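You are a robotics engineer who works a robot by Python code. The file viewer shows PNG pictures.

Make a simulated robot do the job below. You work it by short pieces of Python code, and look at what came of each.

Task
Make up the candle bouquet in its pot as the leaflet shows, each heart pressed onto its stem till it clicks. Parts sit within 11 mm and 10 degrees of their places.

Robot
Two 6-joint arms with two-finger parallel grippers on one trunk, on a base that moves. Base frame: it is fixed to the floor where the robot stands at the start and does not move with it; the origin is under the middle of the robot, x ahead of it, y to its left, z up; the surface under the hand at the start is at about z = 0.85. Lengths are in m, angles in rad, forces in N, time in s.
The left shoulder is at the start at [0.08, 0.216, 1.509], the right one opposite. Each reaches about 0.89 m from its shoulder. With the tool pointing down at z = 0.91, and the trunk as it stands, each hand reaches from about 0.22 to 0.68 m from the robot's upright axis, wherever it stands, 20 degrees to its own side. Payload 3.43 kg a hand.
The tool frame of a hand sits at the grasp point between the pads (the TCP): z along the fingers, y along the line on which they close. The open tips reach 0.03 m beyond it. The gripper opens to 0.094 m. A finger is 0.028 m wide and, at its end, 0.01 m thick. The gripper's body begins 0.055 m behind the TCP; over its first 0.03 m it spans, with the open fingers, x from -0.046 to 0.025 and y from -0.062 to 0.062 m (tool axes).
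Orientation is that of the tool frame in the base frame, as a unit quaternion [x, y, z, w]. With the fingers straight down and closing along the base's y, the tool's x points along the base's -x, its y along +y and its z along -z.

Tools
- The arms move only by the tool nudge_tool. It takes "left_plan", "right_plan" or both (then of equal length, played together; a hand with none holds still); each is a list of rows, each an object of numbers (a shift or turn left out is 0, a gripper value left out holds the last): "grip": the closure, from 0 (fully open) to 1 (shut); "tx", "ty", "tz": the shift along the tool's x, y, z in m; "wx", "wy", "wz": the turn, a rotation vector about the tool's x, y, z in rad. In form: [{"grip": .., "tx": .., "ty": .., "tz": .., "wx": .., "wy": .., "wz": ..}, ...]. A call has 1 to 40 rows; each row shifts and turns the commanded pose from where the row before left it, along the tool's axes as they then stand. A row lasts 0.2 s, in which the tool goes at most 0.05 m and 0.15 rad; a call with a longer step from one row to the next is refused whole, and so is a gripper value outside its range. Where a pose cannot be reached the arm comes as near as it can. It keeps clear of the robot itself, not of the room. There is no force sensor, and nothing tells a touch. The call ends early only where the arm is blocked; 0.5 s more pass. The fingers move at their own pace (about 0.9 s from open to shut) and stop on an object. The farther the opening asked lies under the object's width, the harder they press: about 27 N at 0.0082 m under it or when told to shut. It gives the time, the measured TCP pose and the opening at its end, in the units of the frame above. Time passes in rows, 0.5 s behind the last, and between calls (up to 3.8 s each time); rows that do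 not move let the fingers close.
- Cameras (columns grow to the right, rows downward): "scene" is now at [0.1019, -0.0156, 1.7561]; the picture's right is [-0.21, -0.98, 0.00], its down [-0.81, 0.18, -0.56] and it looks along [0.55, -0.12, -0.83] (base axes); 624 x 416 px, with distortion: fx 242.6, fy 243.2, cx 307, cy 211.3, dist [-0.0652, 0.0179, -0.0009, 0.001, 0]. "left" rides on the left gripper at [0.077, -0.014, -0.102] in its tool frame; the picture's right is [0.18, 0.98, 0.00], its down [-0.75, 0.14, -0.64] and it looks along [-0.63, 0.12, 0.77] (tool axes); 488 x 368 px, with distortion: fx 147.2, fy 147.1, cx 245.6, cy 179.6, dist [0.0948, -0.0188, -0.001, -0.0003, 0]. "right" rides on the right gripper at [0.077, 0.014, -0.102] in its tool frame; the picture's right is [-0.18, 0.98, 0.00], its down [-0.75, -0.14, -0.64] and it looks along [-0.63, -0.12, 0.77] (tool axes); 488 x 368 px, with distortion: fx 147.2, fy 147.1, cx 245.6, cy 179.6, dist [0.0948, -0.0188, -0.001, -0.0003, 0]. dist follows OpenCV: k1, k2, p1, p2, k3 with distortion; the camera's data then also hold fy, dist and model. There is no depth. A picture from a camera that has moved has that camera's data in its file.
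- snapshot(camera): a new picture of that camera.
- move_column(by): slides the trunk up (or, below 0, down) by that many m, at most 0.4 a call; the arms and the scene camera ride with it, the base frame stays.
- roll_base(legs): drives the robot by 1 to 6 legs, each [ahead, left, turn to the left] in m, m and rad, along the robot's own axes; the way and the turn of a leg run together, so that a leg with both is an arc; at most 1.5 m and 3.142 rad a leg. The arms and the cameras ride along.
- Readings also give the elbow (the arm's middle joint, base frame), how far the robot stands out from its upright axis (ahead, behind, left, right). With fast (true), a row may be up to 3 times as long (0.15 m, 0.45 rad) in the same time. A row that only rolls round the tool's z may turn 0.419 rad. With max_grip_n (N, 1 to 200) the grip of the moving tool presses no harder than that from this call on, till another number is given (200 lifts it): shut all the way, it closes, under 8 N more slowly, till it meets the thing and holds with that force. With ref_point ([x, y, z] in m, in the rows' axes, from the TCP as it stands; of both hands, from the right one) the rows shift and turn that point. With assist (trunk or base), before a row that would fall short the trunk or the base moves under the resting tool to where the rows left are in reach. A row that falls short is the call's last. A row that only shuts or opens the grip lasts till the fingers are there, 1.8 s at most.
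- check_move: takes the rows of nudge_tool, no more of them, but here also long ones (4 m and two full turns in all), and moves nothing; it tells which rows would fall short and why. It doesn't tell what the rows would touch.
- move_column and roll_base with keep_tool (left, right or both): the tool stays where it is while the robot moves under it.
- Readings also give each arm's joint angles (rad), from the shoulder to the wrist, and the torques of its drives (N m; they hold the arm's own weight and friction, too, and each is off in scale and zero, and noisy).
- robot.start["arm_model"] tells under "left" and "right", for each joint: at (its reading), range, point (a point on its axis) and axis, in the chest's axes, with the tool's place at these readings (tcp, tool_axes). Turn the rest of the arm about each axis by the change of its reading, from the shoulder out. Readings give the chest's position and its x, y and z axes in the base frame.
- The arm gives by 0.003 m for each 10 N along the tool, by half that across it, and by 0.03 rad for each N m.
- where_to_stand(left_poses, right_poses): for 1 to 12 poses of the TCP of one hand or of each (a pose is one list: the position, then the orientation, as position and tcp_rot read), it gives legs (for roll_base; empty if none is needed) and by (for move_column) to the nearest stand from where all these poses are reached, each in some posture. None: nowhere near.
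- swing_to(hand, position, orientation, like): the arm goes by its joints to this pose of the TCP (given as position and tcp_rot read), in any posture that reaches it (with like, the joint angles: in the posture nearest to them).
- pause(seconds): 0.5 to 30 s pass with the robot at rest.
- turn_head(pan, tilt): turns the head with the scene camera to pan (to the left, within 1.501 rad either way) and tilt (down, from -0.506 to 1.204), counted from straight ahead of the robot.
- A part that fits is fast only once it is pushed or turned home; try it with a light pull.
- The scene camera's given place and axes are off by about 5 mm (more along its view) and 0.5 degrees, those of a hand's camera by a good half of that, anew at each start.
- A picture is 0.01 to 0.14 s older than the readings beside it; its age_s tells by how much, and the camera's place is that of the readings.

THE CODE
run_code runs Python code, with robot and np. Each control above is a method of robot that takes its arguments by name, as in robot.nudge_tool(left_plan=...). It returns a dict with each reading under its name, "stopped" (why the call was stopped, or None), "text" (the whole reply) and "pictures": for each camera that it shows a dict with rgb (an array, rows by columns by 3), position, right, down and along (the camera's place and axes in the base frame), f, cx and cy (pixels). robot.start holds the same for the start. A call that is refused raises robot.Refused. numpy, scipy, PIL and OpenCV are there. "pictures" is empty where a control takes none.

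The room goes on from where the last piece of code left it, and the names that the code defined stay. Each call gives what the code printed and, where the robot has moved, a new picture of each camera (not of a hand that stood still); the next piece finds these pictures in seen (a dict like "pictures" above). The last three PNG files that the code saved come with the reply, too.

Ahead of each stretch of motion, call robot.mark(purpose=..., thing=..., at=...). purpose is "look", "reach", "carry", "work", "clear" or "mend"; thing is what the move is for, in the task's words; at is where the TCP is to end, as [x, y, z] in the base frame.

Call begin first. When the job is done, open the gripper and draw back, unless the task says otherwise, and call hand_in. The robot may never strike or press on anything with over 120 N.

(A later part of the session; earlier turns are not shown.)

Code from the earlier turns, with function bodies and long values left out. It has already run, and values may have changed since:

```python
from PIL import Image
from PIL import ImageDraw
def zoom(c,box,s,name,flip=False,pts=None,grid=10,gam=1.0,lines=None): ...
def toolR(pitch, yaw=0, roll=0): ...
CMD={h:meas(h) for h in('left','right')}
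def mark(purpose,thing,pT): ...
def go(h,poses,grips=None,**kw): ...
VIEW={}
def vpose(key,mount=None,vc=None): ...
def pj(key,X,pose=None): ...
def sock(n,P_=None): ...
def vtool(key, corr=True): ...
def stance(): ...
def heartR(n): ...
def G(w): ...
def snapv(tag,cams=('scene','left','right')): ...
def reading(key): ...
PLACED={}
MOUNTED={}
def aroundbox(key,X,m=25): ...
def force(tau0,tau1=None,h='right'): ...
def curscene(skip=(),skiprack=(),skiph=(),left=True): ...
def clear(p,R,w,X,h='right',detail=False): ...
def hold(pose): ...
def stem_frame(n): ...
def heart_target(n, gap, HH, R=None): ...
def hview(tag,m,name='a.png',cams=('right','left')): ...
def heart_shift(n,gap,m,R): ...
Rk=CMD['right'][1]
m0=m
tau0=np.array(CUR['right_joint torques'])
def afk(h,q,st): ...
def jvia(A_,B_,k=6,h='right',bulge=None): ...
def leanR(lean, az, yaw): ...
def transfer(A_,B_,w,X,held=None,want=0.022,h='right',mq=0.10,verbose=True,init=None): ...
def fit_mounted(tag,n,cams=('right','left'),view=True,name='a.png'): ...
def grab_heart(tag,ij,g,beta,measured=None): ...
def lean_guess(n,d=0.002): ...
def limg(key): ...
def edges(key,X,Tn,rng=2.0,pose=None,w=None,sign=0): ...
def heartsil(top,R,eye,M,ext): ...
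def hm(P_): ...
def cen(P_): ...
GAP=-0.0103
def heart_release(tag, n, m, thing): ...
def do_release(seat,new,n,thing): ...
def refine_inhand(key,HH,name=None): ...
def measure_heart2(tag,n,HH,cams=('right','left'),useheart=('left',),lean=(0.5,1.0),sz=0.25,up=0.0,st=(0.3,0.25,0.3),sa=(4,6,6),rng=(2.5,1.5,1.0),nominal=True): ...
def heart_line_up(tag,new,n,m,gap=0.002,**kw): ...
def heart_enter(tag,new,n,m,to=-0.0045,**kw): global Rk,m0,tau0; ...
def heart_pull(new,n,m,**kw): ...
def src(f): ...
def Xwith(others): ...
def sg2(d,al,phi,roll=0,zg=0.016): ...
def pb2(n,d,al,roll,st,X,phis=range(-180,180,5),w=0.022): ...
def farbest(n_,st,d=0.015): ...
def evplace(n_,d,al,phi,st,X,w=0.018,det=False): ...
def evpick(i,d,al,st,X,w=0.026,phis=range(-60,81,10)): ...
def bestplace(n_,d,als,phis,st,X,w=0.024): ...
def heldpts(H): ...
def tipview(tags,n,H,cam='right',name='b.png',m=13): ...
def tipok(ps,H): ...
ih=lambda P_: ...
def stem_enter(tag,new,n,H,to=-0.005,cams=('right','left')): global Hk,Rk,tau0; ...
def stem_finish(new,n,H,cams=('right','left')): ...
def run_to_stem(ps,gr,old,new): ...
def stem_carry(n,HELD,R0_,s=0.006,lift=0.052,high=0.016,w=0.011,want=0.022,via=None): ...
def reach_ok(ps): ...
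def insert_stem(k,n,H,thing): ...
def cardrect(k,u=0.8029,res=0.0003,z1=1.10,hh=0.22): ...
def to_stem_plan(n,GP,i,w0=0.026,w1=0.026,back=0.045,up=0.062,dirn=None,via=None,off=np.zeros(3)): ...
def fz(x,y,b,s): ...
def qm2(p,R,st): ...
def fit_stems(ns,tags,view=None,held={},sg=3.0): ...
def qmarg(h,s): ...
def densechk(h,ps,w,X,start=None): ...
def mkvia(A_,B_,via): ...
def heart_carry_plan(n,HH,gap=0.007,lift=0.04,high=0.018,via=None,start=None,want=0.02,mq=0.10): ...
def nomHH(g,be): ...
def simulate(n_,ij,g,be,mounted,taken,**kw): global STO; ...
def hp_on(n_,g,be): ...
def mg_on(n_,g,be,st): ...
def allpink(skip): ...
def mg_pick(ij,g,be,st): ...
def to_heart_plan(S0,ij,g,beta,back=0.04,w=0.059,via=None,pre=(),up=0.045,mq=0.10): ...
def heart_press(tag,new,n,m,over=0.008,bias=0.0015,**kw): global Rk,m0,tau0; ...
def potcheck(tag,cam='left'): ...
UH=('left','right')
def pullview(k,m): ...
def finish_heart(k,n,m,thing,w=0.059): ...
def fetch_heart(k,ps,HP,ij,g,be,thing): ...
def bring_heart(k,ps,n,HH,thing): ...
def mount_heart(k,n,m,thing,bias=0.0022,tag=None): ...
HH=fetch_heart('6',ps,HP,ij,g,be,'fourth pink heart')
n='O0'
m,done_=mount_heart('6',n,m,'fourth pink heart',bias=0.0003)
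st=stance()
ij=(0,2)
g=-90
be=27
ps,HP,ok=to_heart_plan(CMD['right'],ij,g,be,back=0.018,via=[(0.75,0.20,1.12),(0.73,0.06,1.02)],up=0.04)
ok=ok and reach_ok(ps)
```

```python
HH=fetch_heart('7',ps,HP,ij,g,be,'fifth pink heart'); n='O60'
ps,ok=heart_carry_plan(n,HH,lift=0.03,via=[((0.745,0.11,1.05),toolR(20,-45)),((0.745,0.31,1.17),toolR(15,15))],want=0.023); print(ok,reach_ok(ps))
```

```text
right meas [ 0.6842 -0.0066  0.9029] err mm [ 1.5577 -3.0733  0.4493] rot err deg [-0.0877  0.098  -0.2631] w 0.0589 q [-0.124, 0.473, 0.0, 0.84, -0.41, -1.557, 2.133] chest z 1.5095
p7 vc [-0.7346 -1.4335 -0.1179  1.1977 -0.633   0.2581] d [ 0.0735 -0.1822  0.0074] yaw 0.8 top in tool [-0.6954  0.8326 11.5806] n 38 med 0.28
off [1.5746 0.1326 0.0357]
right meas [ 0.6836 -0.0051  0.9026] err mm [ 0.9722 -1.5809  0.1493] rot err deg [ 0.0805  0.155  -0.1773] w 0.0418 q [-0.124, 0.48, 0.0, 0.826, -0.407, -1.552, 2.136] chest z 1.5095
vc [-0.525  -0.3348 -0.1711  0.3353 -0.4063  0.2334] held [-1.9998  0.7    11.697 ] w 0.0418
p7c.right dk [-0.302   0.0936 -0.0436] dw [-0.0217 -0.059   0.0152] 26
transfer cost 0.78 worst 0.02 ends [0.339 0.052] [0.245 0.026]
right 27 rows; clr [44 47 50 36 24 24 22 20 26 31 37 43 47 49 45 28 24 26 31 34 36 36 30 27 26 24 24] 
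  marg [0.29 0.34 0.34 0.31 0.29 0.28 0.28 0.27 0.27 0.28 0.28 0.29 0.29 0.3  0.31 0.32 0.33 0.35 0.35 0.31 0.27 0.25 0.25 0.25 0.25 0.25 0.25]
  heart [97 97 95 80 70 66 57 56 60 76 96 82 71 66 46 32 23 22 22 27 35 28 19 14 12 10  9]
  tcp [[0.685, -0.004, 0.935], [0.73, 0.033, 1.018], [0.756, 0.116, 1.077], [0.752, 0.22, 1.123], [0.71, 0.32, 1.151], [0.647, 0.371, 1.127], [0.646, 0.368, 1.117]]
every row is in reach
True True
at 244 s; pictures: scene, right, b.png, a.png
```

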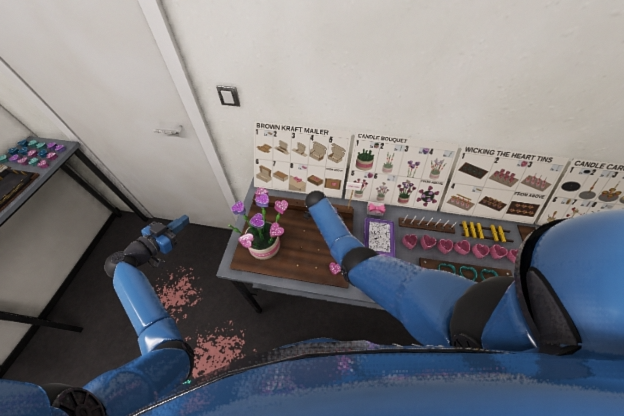

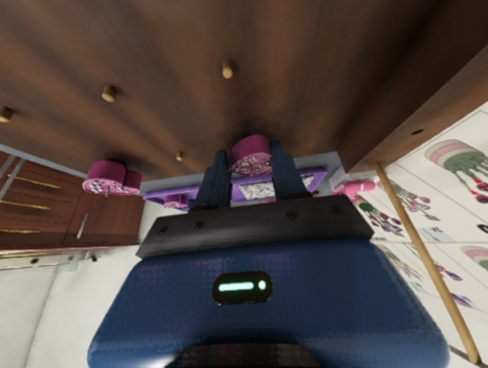

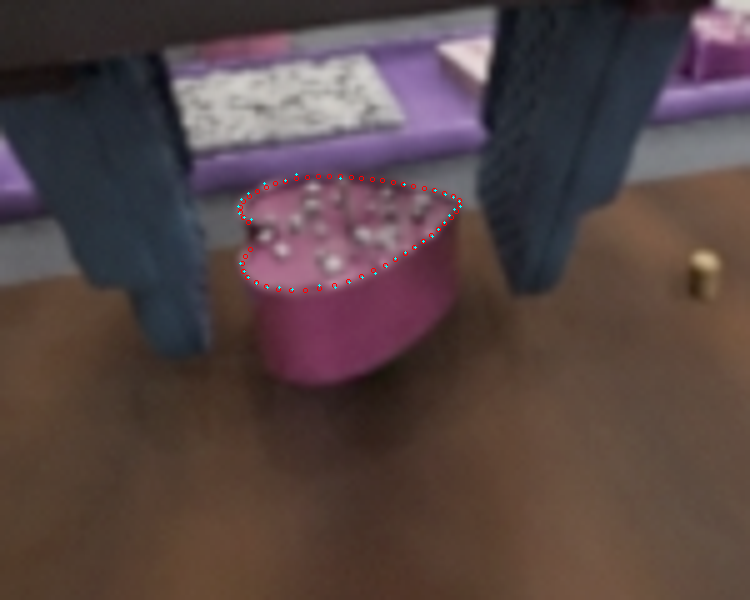

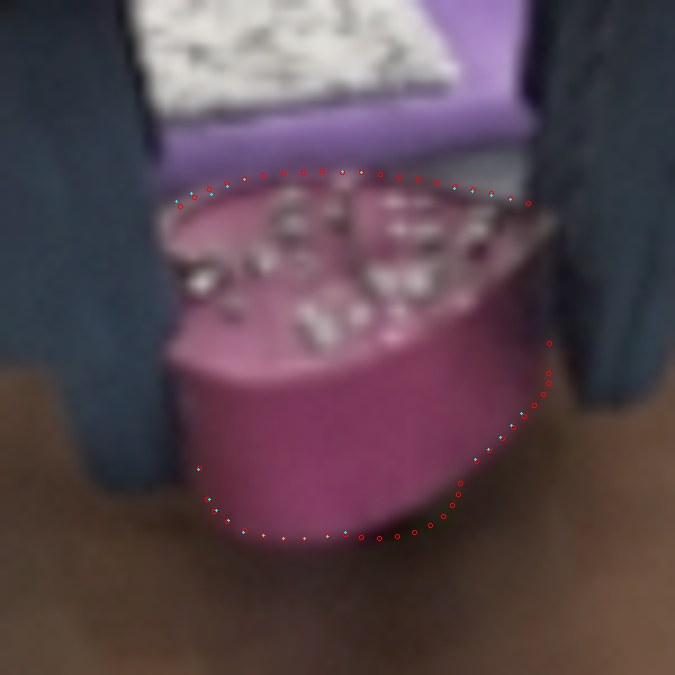

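```python
m=bring_heart('7',ps,n,HH,'fifth pink heart')
```

```text
right meas [0.6452 0.3681 1.1159] err mm [-0.4545 -0.1967 -0.6423] rot err deg [0.0253 0.1118 0.2008] w 0.0418 q [-0.532, 0.901, 0.0, 0.806, 0.016, -1.574, -0.138] chest z 1.5095
q7 gap 5.7 off radial -0.79 tang 1.55 tilt 0.0 yaw 0.3 | heart s 136.9 stem s 99.3 lean rad 4.7 tang 0.2
   dk [0.1498 0.0629 0.1824] dw [ 0.0423  0.128  -0.1375] n [0, 59, 32, 56] med [None, 0.1, 0.15, 0.22] vc [ 1.9301  0.0359 -0.4355  0.4535  0.9519  2.249 ]
at 250 s; pictures: scene, right, a.png
```

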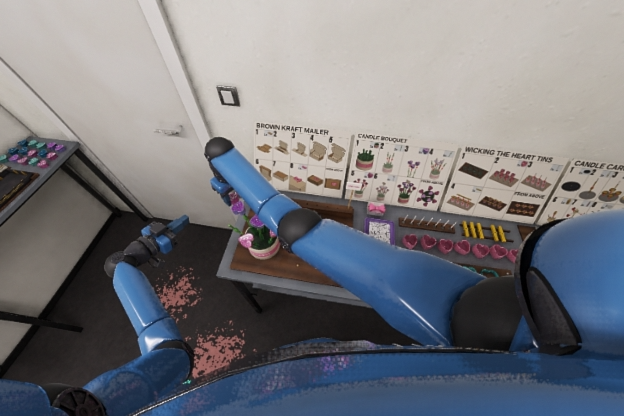

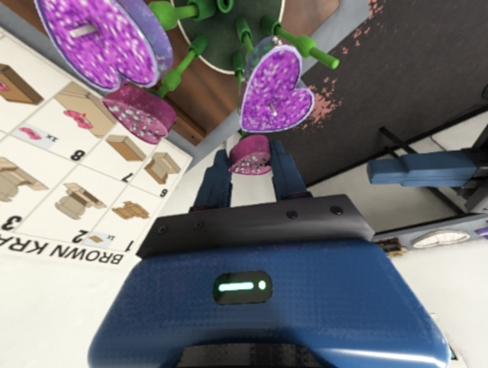

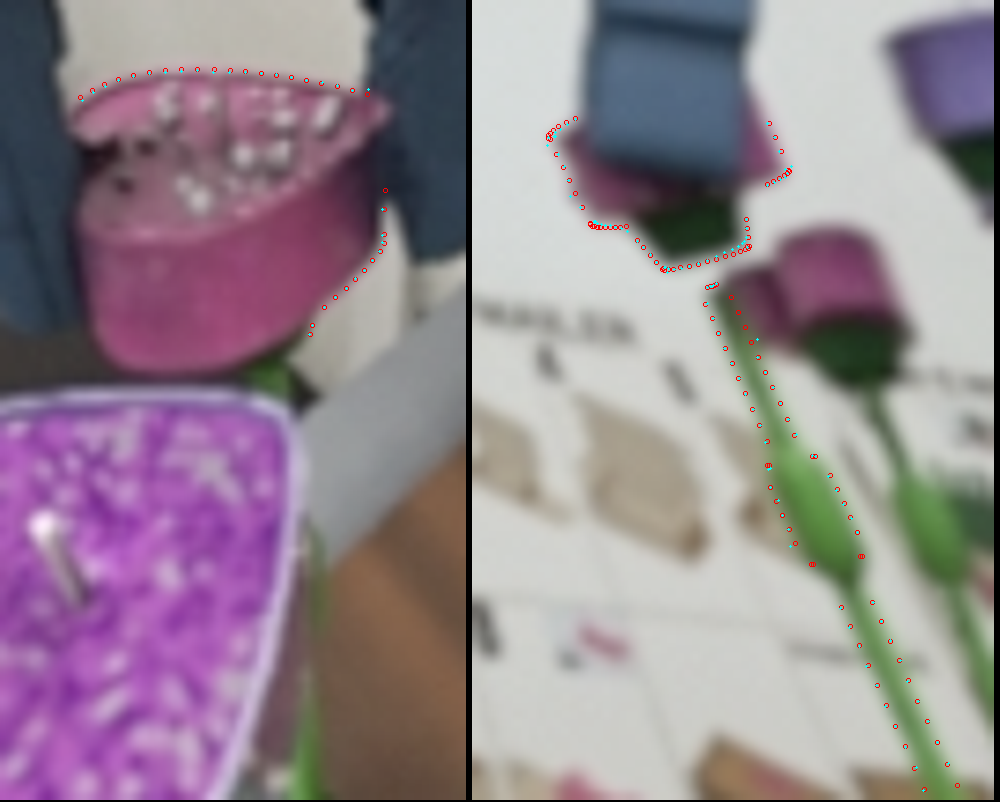

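```python
k='q7.right'; ts,a=m['stem']; eye=vpose(k)[0]; side=np.cross(a,eye-ts); side/=np.linalg.norm(side); ss=np.linspace(0,0.1,12)[:,None]
L=[pj(k,ts-a*ss+side*e) for e in(-0.0026,0.0026)]
for n_ in('O120','O0'):
    t_,a_=PLACED[n_]; s_2=np.cross(a_,eye-t_); s_2/=np.linalg.norm(s_2); L+=[pj(k,t_-a_*ss+s_2*e) for e in(-0.0026,0.0026)]
im1=zoom(VIEW[k]['rgb'],(228,115,262,150),20,'a.png',flip=True,gam=0.7,grid=0,lines=L)
im2=zoom(VIEW[k]['rgb'],(160,0,345,150),5,'b.png',flip=True,gam=0.8,grid=0,lines=L)
```

```text
at 250 s; pictures: a.png, b.png
```

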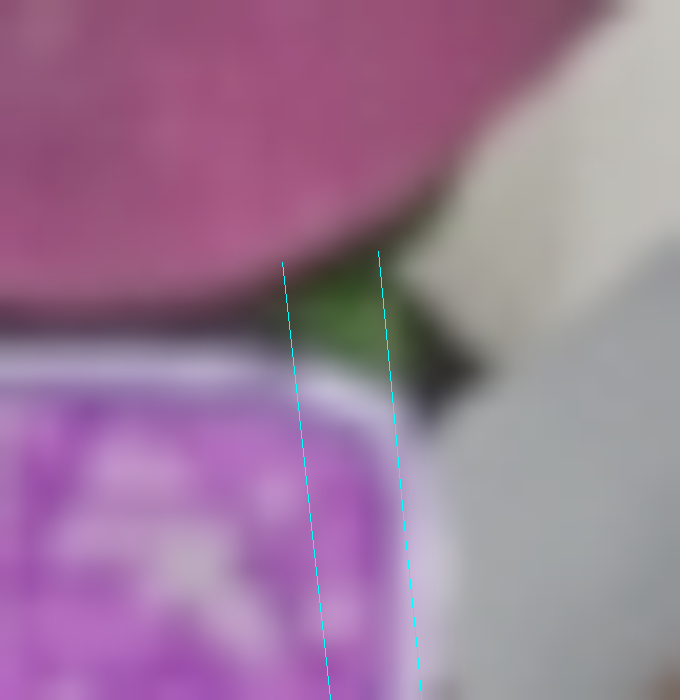

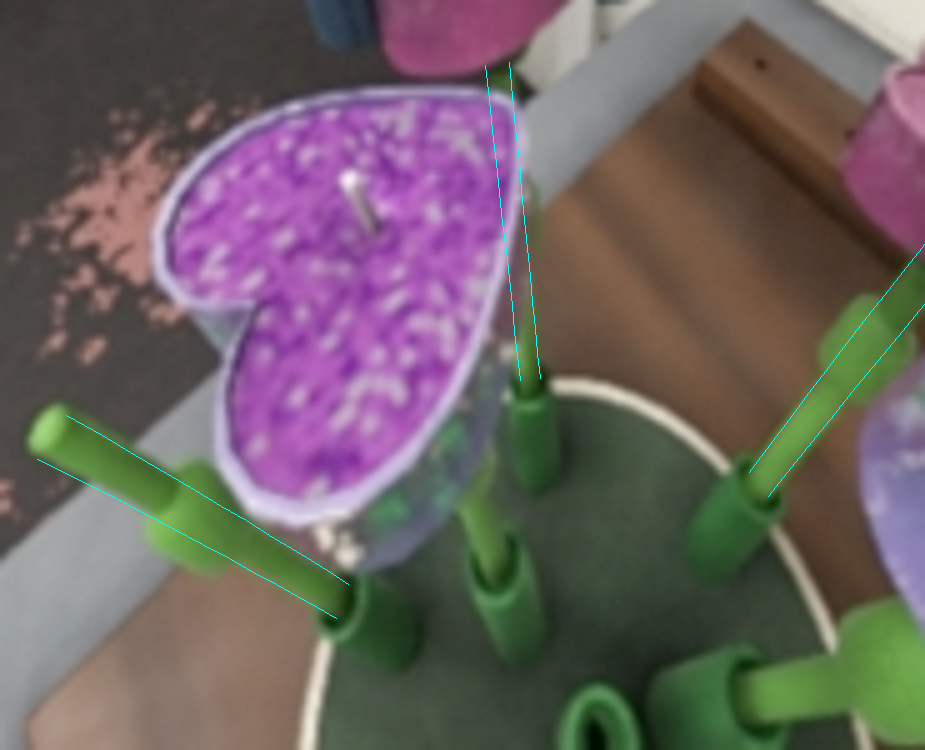

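```python
sh_=-heartR(n)[:,0]*0.0006; m['stem']=(m['stem'][0]+sh_,m['stem'][1])
m,done_=mount_heart('7',n,m,'fifth pink heart',bias=0.0); print(done_)
```

```text
right meas [0.6466 0.3635 1.1048] err mm [ 1.9512 -1.5094 -1.467 ] rot err deg [-0.1234 -0.0175  0.0797] w 0.0418 q [-0.529, 0.892, 0.0, 0.792, 0.017, -1.552, -0.141] chest z 1.5095
axial -0.4
e7 gap -4.3 off radial 0.32 tang 0.02 tilt 0.0 yaw 0.2 | heart s 126.8 stem s 99.3 lean rad 4.9 tang -0.4
   dk [0.041  0.0611 0.0197] dw [ 0.0139  0.017  -0.0857] n [0, 52, 29, 53] med [None, 0.09, 0.11, 0.29] vc [-0.2335 -0.3322 -0.2975  0.1121 -0.9117  1.0023]
right meas [0.6448 0.3637 1.099 ] err mm [2.0868 2.1672 5.9603] rot err deg [ 0.2537 -0.1988  0.0819] w 0.0419 q [-0.529, 0.878, 0.0, 0.796, 0.017, -1.538, -0.141] chest z 1.5091
F [ -1.3377  -2.2521 -11.5923] axial -11.8 inward -0.9
s7a gap -10.9 off radial 0.09 tang 0.44 tilt 0.4 yaw 0.2 | heart s 120.2 stem s 99.2 lean rad 5.4 tang -0.5
   dk [ 0.0687  0.0464 -0.1232] dw [ 0.0163  0.1133 -0.0674] n [0, 48, 25, 36] med [None, 0.14, 0.19, 0.22] vc [-0.39   -0.1824  0.2114  0.1222 -0.4655  0.5772]
s7a.left vc [ 1.3231 -0.9423 -0.1528  0.2262  0.883   0.4526]
right meas [0.6469 0.363  1.1045] err mm [ 2.2426 -1.9927 -1.4301] rot err deg [ 0.2608 -0.0263 -0.0521] w 0.042 q [-0.525, 0.888, 0.0, 0.799, 0.021, -1.552, -0.141] chest z 1.5084
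s7b gap -11.6 off radial -0.17 tang -0.60 tilt 0.2 yaw 0.4 | heart s 126.1 stem s 105.8 lean rad 5.5 tang -0.4
   dk [0.0022 0.0502 0.0071] dw [ 0.0059  0.0051 -0.0692] n [0, 47, 29, 53] med [None, 0.11, 0.19, 0.2] vc [ 0.4522 -0.3504  0.6986 -0.0933 -0.3055  1.4751]
True
at 253 s; pictures: scene, right, b.png, a.png
```

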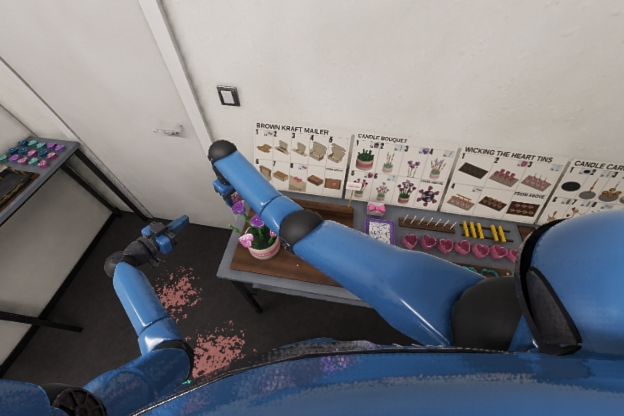

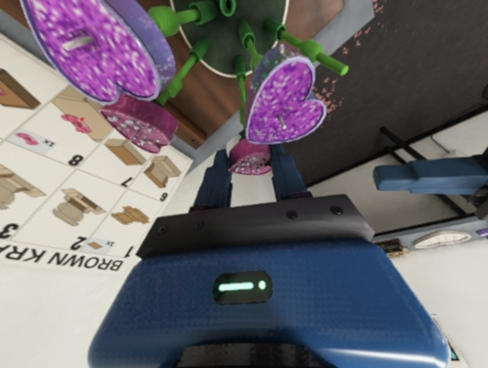

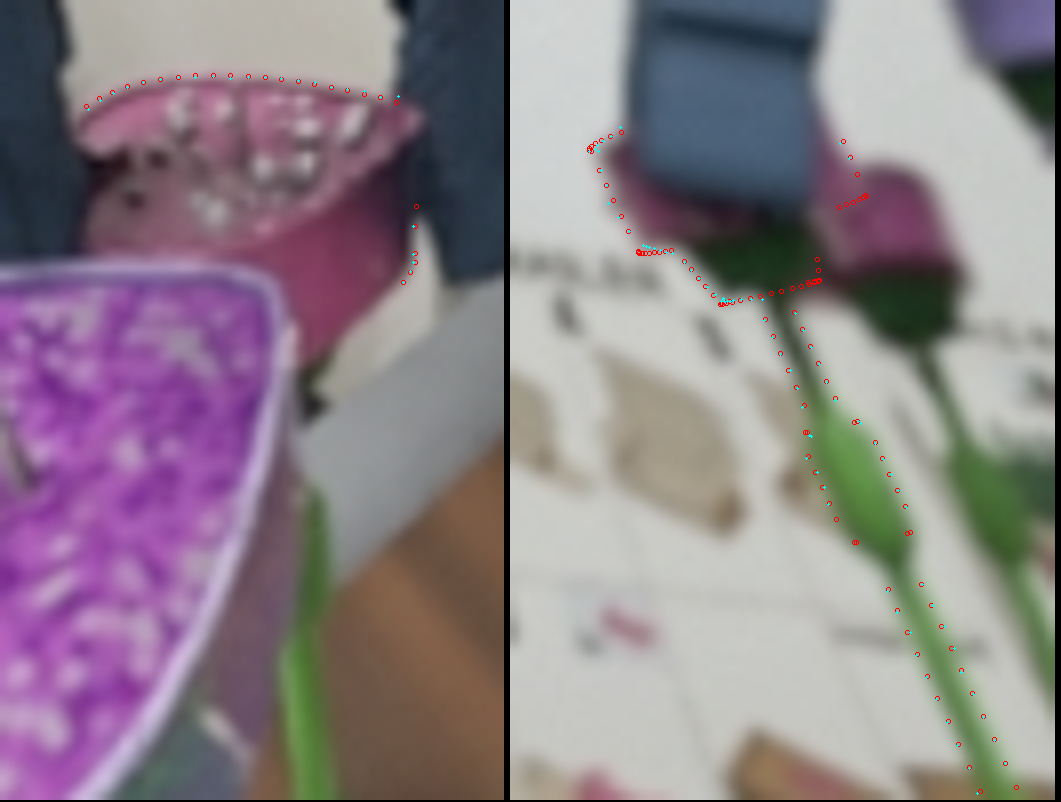

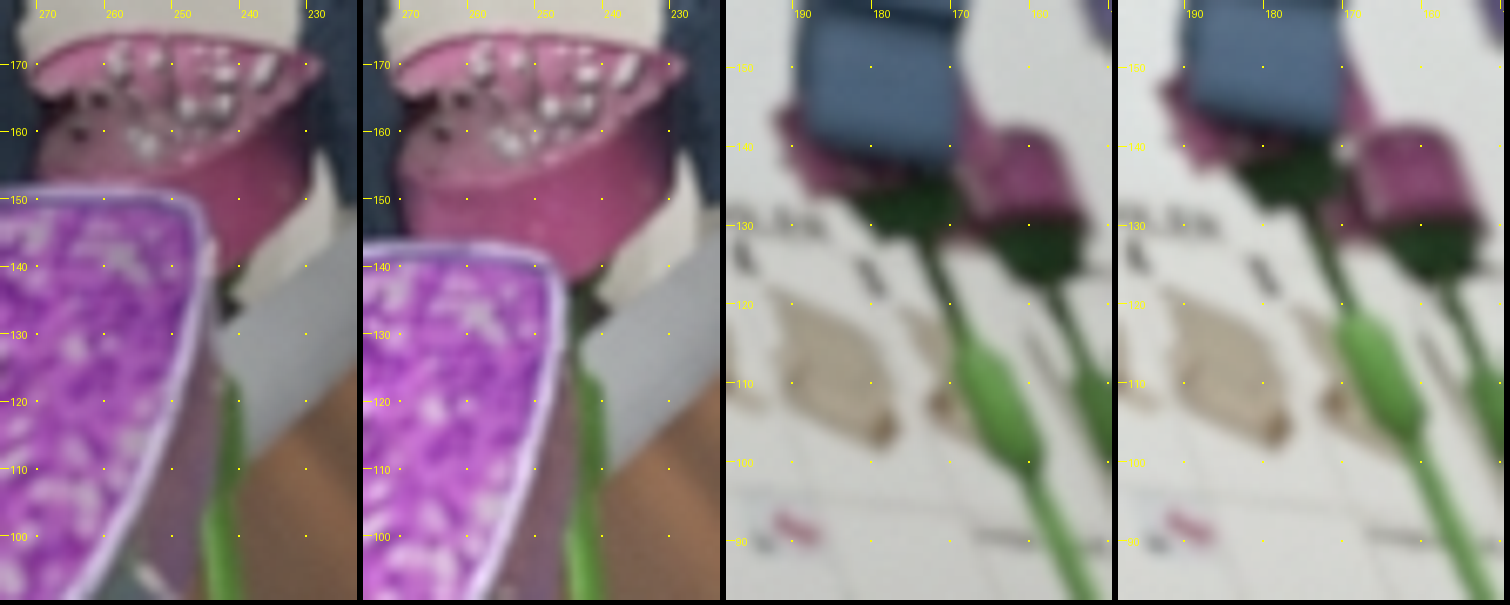

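```python
c_,a_=sock('I210'); Xs=np.array([c_+a_*0.03,c_+a_*0.135]); ims=[]
b=aroundbox('s0a.left',Xs,18); s=520/(b[3]-b[1])
for t in('r0','s0a','s0b','s0c','s0d','s0e','u0'):
    k=t+'.left'
    if k in VIEW:
        im=zoom(VIEW[k]['rgb'],b,s,'a.png',flip=True,gam=0.8,grid=10); ImageDraw.Draw(im).text((60,30),t,fill=(255,0,0)); ims.append(np.pad(np.array(im),((0,0),(0,4),(0,0))))
        r_=reading(t+'.right'); p,R=vtool(t+'.right'); tau=np.array(r_['right_joint torques'])
        print(t,r_['time_s'],'s %.1f'%((p-c_)@a_*1e3),tau.round(2))
Image.fromarray(np.hstack(ims)).save('a.png')
for t in('q7','e7','s7a','s7b','q6','e6','s6a','s6b'): r_=reading(t+'.right'); print(t,np.array(r_['right_joint torques']).round(2),r_['chest position'],r_['right_position'])
```

```text
r0 63.8 s 141.0 [ 0.49 20.63  0.05  8.93 -0.08  0.76  0.01]
s0a 64.8 s 133.5 [-0.55 20.17  0.49  9.54 -0.26  0.59  0.11]
s0b 65.5 s 132.2 [-0.36 17.96  0.4   7.94 -0.12  0.36  0.07]
s0c 66.1 s 131.7 [-0.39 14.43  0.19  5.28  0.26 -0.09  0.15]
s0d 66.7 s 130.7 [ 0.66  9.74 -0.3   1.99  0.7  -0.37  0.04]
s0e 67.8 s 137.5 [ 0.13 20.16  0.15  7.92 -0.56  0.41  0.  ]
u0 68.9 s 131.1 [ 0.07 20.41 -0.15  8.42 -0.32  0.65  0.07]
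q7 [-0.01 27.57 -0.12  8.84  0.14  0.27  0.05] [0.0942, -0.0247, 1.5095] [0.7403, 0.0609, 1.1159]
e7 [ 0.25 27.75 -0.32  8.42  0.14  0.36 -0.05] [0.0942, -0.0245, 1.5095] [0.7396, 0.0562, 1.1048]
s7a [ 0.08 18.6   0.14  4.61 -0.05 -0.57  0.09] [0.092, -0.025, 1.5091] [0.7381, 0.0571, 1.099]
s7b [ 0.29 27.76  0.21  8.78 -0.32  0.3   0.  ] [0.0938, -0.0249, 1.5084] [0.7397, 0.0556, 1.1045]
q6 [ 0.33 27.38  0.05  8.95  0.21 -0.07 -0.01] [0.0939, -0.0248, 1.5094] [0.7525, -0.0395, 1.1136]
e6 [-0.02 27.69  0.17  8.31  0.2   0.08  0.05] [0.0938, -0.0248, 1.5094] [0.7495, -0.0386, 1.1056]
s6a [-2.47 16.36  0.26  2.95  1.25 -0.27  0.08] [0.093, -0.0256, 1.5088] [0.7471, -0.0366, 1.1001]
s6b [ 0.33 27.71  0.26  8.24  0.5   0.01 -0.01] [0.0941, -0.0246, 1.5095] [0.7497, -0.0399, 1.1037]
at 253 s; pictures: a.png
```

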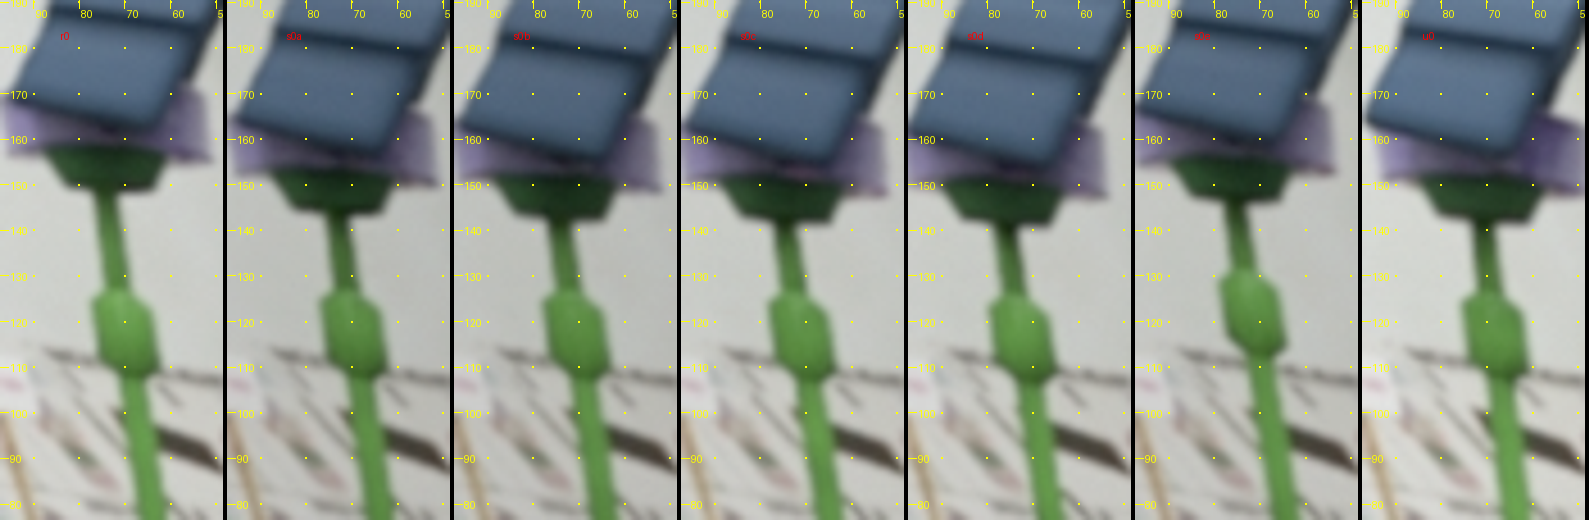

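```python
mp=dict(m); mp['stem']=(m0['stem'][0]+heartR(n)[:,1]*0.0008,m0['stem'][1])
mark('work','fifth pink heart',heart_shift(n,GAP,m0,Rk)[0])
go('right',[heart_shift(n,GAP-x,mp,Rk) for x in(0.0,0.005,0.009,0.0118)]); F=force(tau0); print(F,F@m['stem'][1])
snapv('s7c',('right','left')); m2=measure_heart2('s7c',n,m['H'],lean=(1.2,1.2),nominal=False,useheart=UH); hview('s7c',m2); potcheck('s7c')
```

```text
right meas [0.6439 0.3626 1.0979] err mm [2.2724 3.1453 8.1949] rot err deg [ 0.2404 -0.522   0.0627] w 0.0418 q [-0.529, 0.874, 0.0, 0.805, 0.014, -1.536, -0.14] chest z 1.5091
[ -1.2723  -4.5995 -21.5562] -21.87086367366283
s7c gap -11.0 off radial -0.07 tang 0.47 tilt 0.5 yaw 0.4 | heart s 120.1 stem s 99.2 lean rad 4.9 tang -0.4
   dk [ 0.0264  0.0315 -0.125 ] dw [ 0.0089  0.0751 -0.0471] n [0, 47, 24, 39] med [None, 0.1, 0.19, 0.23] vc [ 0.311   0.8855  0.6209 -0.6153  0.7315  0.3737]
s7c.left vc [-0.1024  0.0964  0.4103 -0.8624 -0.0032 -1.1087]
at 254 s; pictures: scene, right, a.png
```

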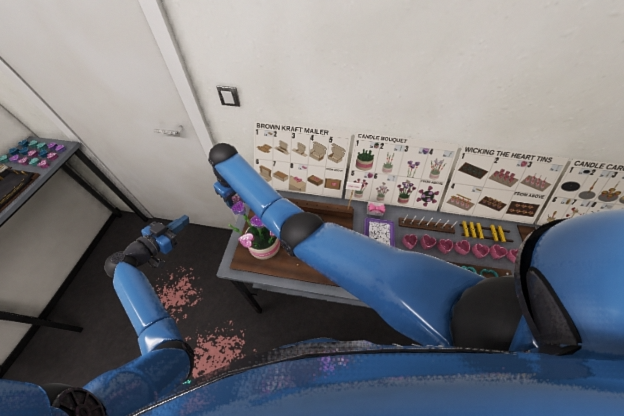

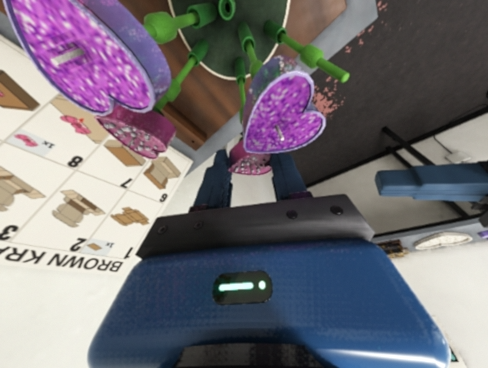

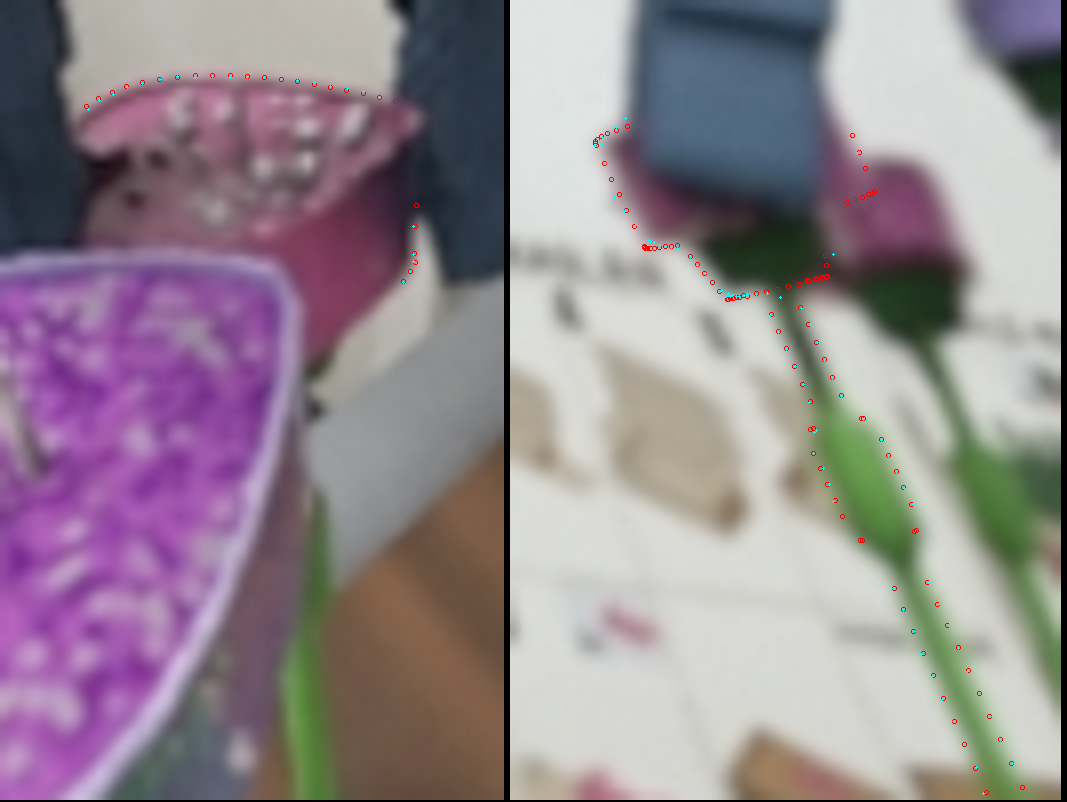

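```python
MOUNTED[n]=m2['world']; PLACED[n]=m2['stem']
seat=heart_shift(n,GAP-0.001,m0,Rk); zb=-seat[1][:,2]
ps=[heart_shift(n,GAP-0.006,m0,Rk),seat,hold(seat)]+[(seat[0]+zb*x,seat[1]) for x in(0.005,0.014,0.022)]
X=curscene(skip=['h'+n,n]); print([round(clear(*p,0.059,X)*1e3) for p in ps])
mark('clear','fifth pink heart',ps[-1][0]); go('right',ps,[None,None,G(0.059),None,None,None]); snapv('u7',('right','left')); fit_mounted('u7',n); CMD['right']=vtool('u7.right')
st=stance(); print([(b_,round(float(mg_on('O120',-90,b_,st)),2),round(float(mg_pick((2,2),-90,b_,st)),2)) for b_ in(0,4,8,12,16,20)])
ij=(2,2); g=-90; be=8
ps,HP,ok=to_heart_plan(CMD['right'],ij,g,be,back=0.018,via=[(0.64,0.22,1.21),(0.58,0.06,1.10)],up=0.04); ok=ok and reach_ok(ps); print(ok)
```

```text
[15, 17, 17, 17, 17, 17]
right meas [0.6433 0.3591 1.1217] err mm [ 1.1848 -1.4609  0.1045] rot err deg [-0.2957  0.0829 -0.1743] w 0.0591 q [-0.529, 0.866, 0.0, 0.895, 0.014, -1.634, -0.14] chest z 1.509
u7 O60 top s 120.7 lean [ 2.4463  4.5125 -1.5689] yaw -0.0 +-1.5 tilt 2.0 [0, 37, 51, 49]
[(0, 0.08, 0.29), (4, 0.16, 0.26), (8, 0.15, 0.23), (12, 0.15, 0.19), (16, 0.15, 0.16), (20, 0.16, 0.13)]
transfer cost 0.90 worst 0.01 ends [0.324 0.016] [0.241 0.021]
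right 24 rows; clr [ 7 21 36 49 57 57 52 38 32 31 21 22 32 58 58 51 43 39 40 19  8  8  8  8] 
  marg [0.32 0.27 0.22 0.19 0.16 0.13 0.12 0.11 0.1  0.1  0.1  0.11 0.11 0.13 0.14 0.16 0.17 0.19 0.21 0.23 0.27 0.32 0.35 0.36]
  tcp [[0.66, 0.339, 1.191], [0.67, 0.279, 1.206], [0.659, 0.198, 1.175], [0.63, 0.115, 1.121], [0.59, 0.05, 1.06], [0.553, 0.01, 0.991], [0.532, -0.007, 0.922], [0.532, -0.009, 0.904]]
every row is in reach
True
at 256 s; pictures: scene, right, a.png
```

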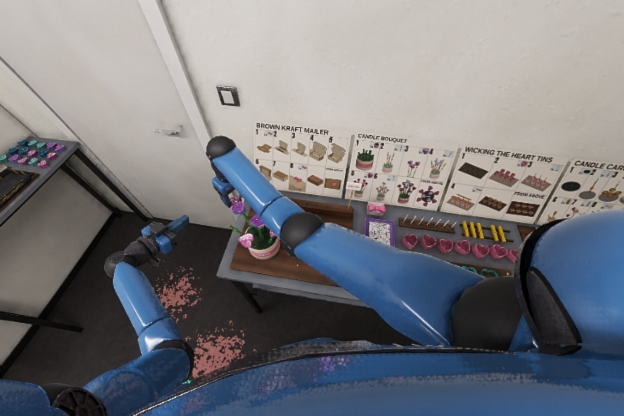

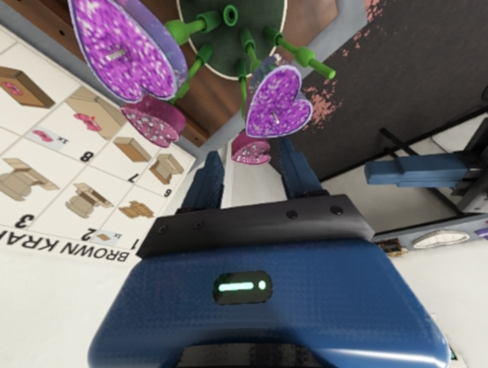

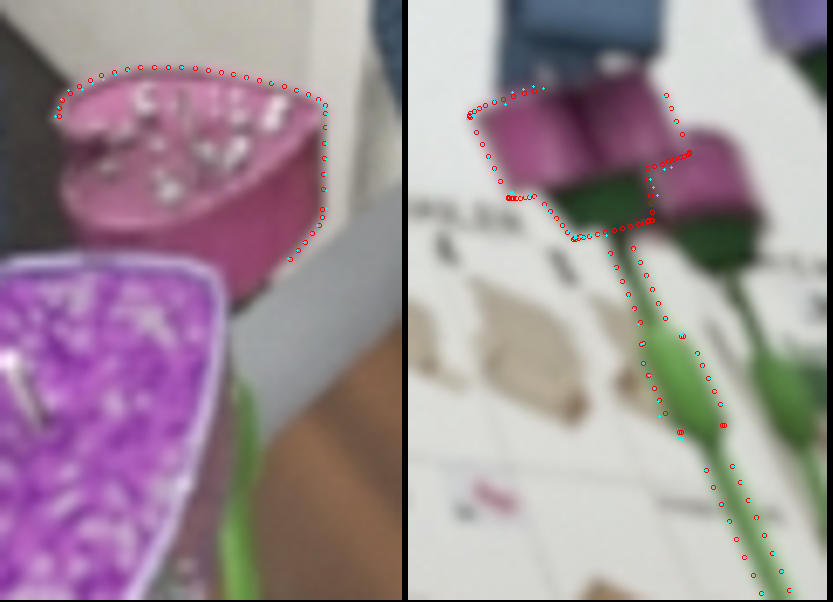

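```python
HH=fetch_heart('8',ps,HP,ij,g,be,'sixth pink heart'); n='O120'
ps,ok=heart_carry_plan(n,HH,lift=0.03,via=[((0.49,0.10,1.05),toolR(15,-20)),((0.45,0.28,1.14),toolR(15,50))],want=0.024); print(ok,reach_ok(ps))
```

```text
right meas [ 0.5347 -0.0112  0.9043] err mm [ 2.246  -2.1034  0.2611] rot err deg [ 0.2082 -0.0576 -0.0774] w 0.0591 q [-0.159, -0.061, 0.0, 1.634, -0.117, -1.642, 2.107] chest z 1.509
p8 vc [-1.6961  0.2276  0.504  -0.0695 -1.1161 -0.2223] d [0.8613 0.105  0.0022] yaw 0.1 top in tool [-0.5075  0.0444 11.3972] n 33 med 0.16
off [ 0.1884 -0.6556  0.3485]
right meas [ 0.5331 -0.0103  0.9039] err mm [ 0.6151 -1.2088 -0.1389] rot err deg [ 0.0152  0.0649 -0.086 ] w 0.0419 q [-0.162, -0.063, 0.0, 1.632, -0.117, -1.641, 2.11] chest z 1.509
vc [0. 0. 0. 0. 0. 0.] held [-1.2244  0.7     9.9241] w 0.0419
p8c.right dk [0.0582 0.2714 0.2628] dw [-0.0662 -0.0607 -0.1045] 44
transfer cost 1.14 worst 0.01 ends [0.276 0.064] [0.15  0.026]
right 35 rows; clr [71 68 61 45 36 35 39 37 34 28 26 28 32 33 36 39 28 27 30 33 32 31 29 31 38 44 36 32 30 27 25 24 23 23 23] 
  marg [0.35 0.32 0.27 0.25 0.23 0.21 0.2  0.18 0.17 0.15 0.14 0.13 0.12 0.12 0.11 0.11 0.1  0.1  0.1  0.1  0.1  0.1  0.1  0.11 0.11 0.12 0.12 0.13 0.13 0.14 0.15
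 0.17 0.18 0.18 0.18]
  heart [214 214 211 195 178 158 138 119 102  86  69  54  43  35  33  33  35  27  24  22  23  23  24  31  32  39  44  41  34  28  19  14  12  10   9]
  tcp [[0.532, -0.006, 0.935], [0.517, 0.057, 0.982], [0.497, 0.116, 1.037], [0.477, 0.171, 1.091], [0.465, 0.227, 1.135], [0.473, 0.296, 1.157], [0.508, 0.363, 1.15], [0.544, 0.374, 1.126], [0.546, 0.371, 1.115]]
every row is in reach
True True
at 263 s; pictures: scene, right, b.png, a.png
```

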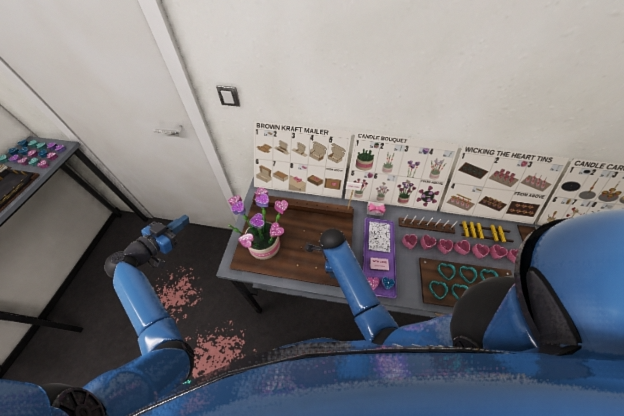

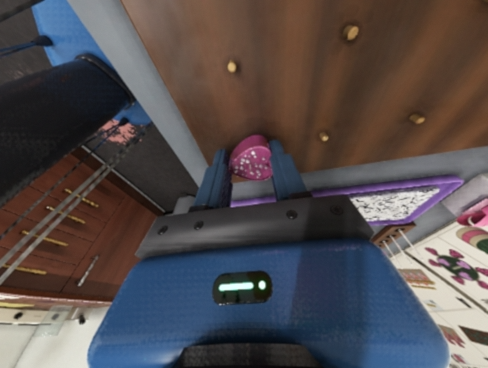

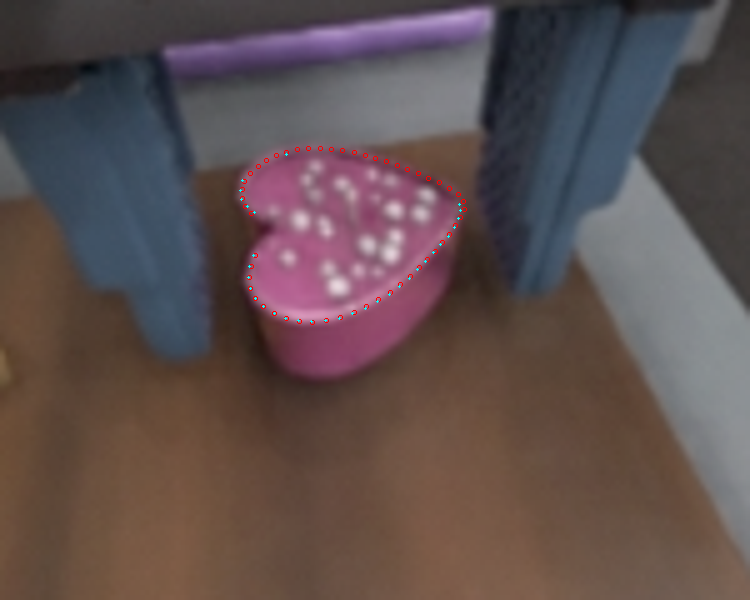

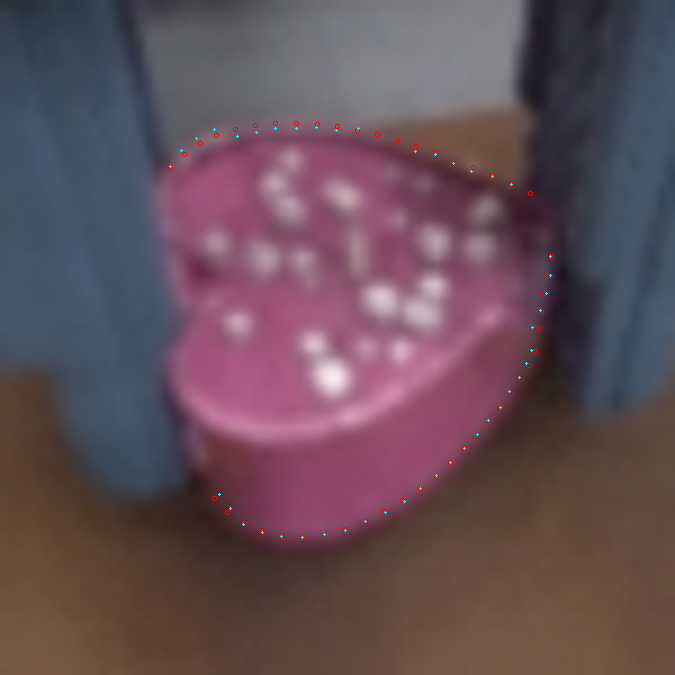

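```python
mark('carry','sixth pink heart',heart_target(n,GAP,HH)[0]); go('right',ps); snapv('q8',('right','left'))
m=measure_heart2('q8',n,HH,nominal=False,lean=(0.4,0.4),useheart=UH,st=(0.8,0.25,1.0),rng=(4,3,2,1.3,1.0)); hview('q8',m)
```

```text
right meas [0.5453 0.3712 1.1176] err mm [-0.2813 -0.1229  2.4353] rot err deg [ 0.2048  0.0384 -0.1561] w 0.0419 q [-0.73, 0.874, 0.0, 0.853, -0.166, -1.826, -1.014] chest z 1.509
q8 gap 7.5 off radial 0.76 tang 2.19 tilt 0.6 yaw -0.1 | heart s 138.6 stem s 99.2 lean rad 3.8 tang -0.4
   dk [ 0.1733 -0.0493 -0.6044] dw [ 0.1267 -0.0434 -0.0709] n [37, 50, 22, 63] med [0.5, 0.22, 0.14, 0.19] vc [ 0.6634 -0.1956  1.5258 -1.5761  1.2187  0.3012]
at 270 s; pictures: scene, right, a.png
```

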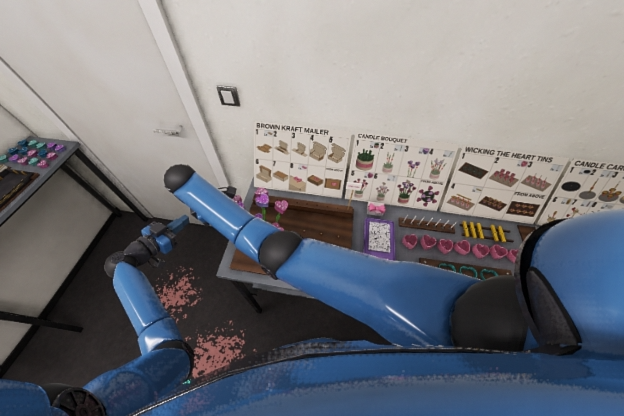

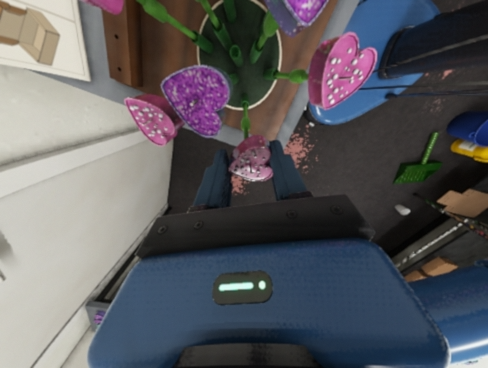

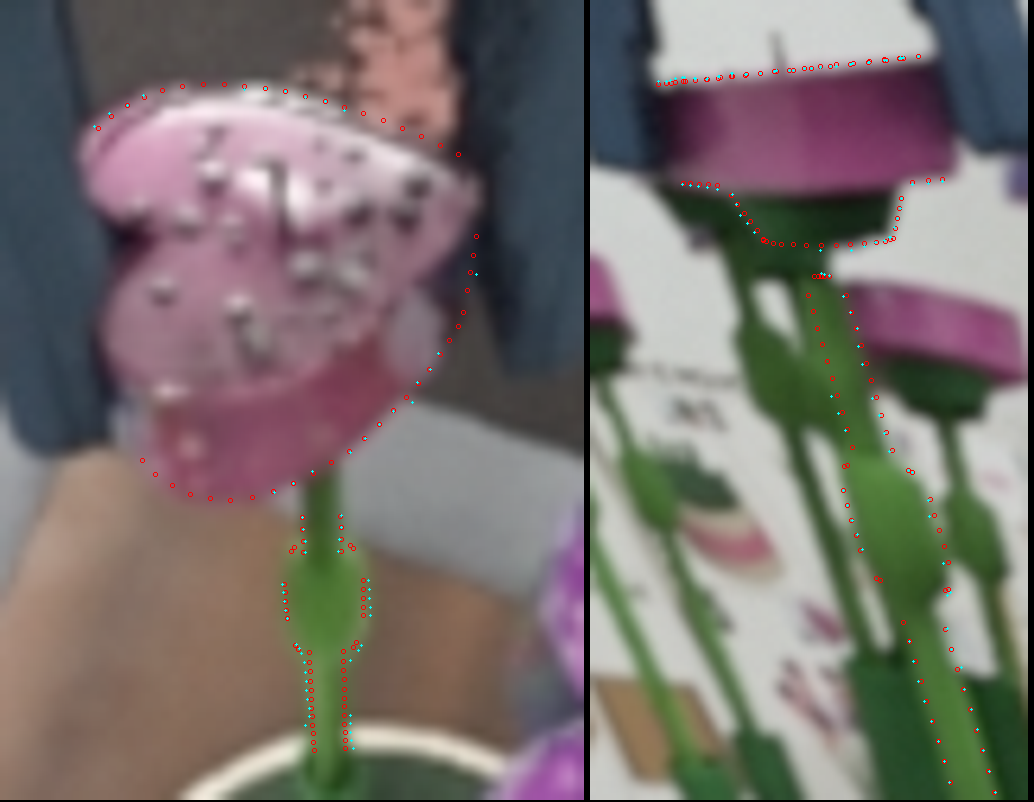

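```python
import functools
_hp=heart_press
heart_press=functools.partial(_hp,over=0.0095)
m,done_=mount_heart('8',n,m,'sixth pink heart',bias=0.0005); print(done_)
```

```text
right meas [0.5489 0.3682 1.1024] err mm [ 0.9957 -0.4945 -2.2812] rot err deg [-0.0383 -0.09    0.0126] w 0.0419 q [-0.721, 0.869, 0.0, 0.824, -0.166, -1.791, -1.016] chest z 1.509
axial 1.1
e8 gap -5.9 off radial 0.18 tang -0.22 tilt 0.6 yaw -0.2 | heart s 125.3 stem s 99.3 lean rad 4.1 tang -0.7
   dk [ 0.0722  0.0489 -0.1513] dw [-0.0118  0.1791 -0.0422] n [32, 43, 22, 39] med [0.25, 0.24, 0.12, 0.21] vc [-0.5536  0.3714  0.5108 -1.7501  0.8586 -0.0895]
right meas [0.5488 0.366  1.0988] err mm [-1.9976  1.3667  8.6834] rot err deg [-0.0534 -0.3633  0.5561] w 0.0419 q [-0.717, 0.864, 0.0, 0.819, -0.168, -1.777, -1.025] chest z 1.5091
F [  3.3805  -4.1692 -17.349 ] axial -18.1 inward -0.0
s8a gap -10.3 off radial -1.17 tang 0.10 tilt 0.8 yaw 0.2 | heart s 120.8 stem s 99.2 lean rad 4.9 tang -0.2
   dk [ 0.016   0.0166 -0.032 ] dw [ 0.005   0.0448 -0.0414] n [31, 42, 24, 29] med [0.33, 0.15, 0.09, 0.18] vc [-0.238   0.4191  1.1066 -1.6156  0.04    2.2373]
s8a.left vc [ 0.7466  0.1209  0.0484 -0.5932  1.6443  1.0994]
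right meas [0.55   0.3685 1.1054] err mm [ 1.582  -0.491   1.1097] rot err deg [-0.4123 -0.0212  0.3483] w 0.0419 q [-0.723, 0.876, 0.0, 0.819, -0.168, -1.796, -1.021] chest z 1.5081
s8b gap -9.3 off radial -0.96 tang -0.31 tilt 0.3 yaw 0.3 | heart s 127.4 stem s 104.8 lean rad 4.7 tang -0.5
   dk [ 0.0252 -0.0411 -0.1321] dw [-0.0004  0.0511 -0.039 ] n [36, 41, 25, 35] med [0.17, 0.22, 0.12, 0.21] vc [-1.4246 -0.0943  1.2747 -1.7422 -0.0269  0.769 ]
True
at 274 s; pictures: scene, right, b.png, a.png
```

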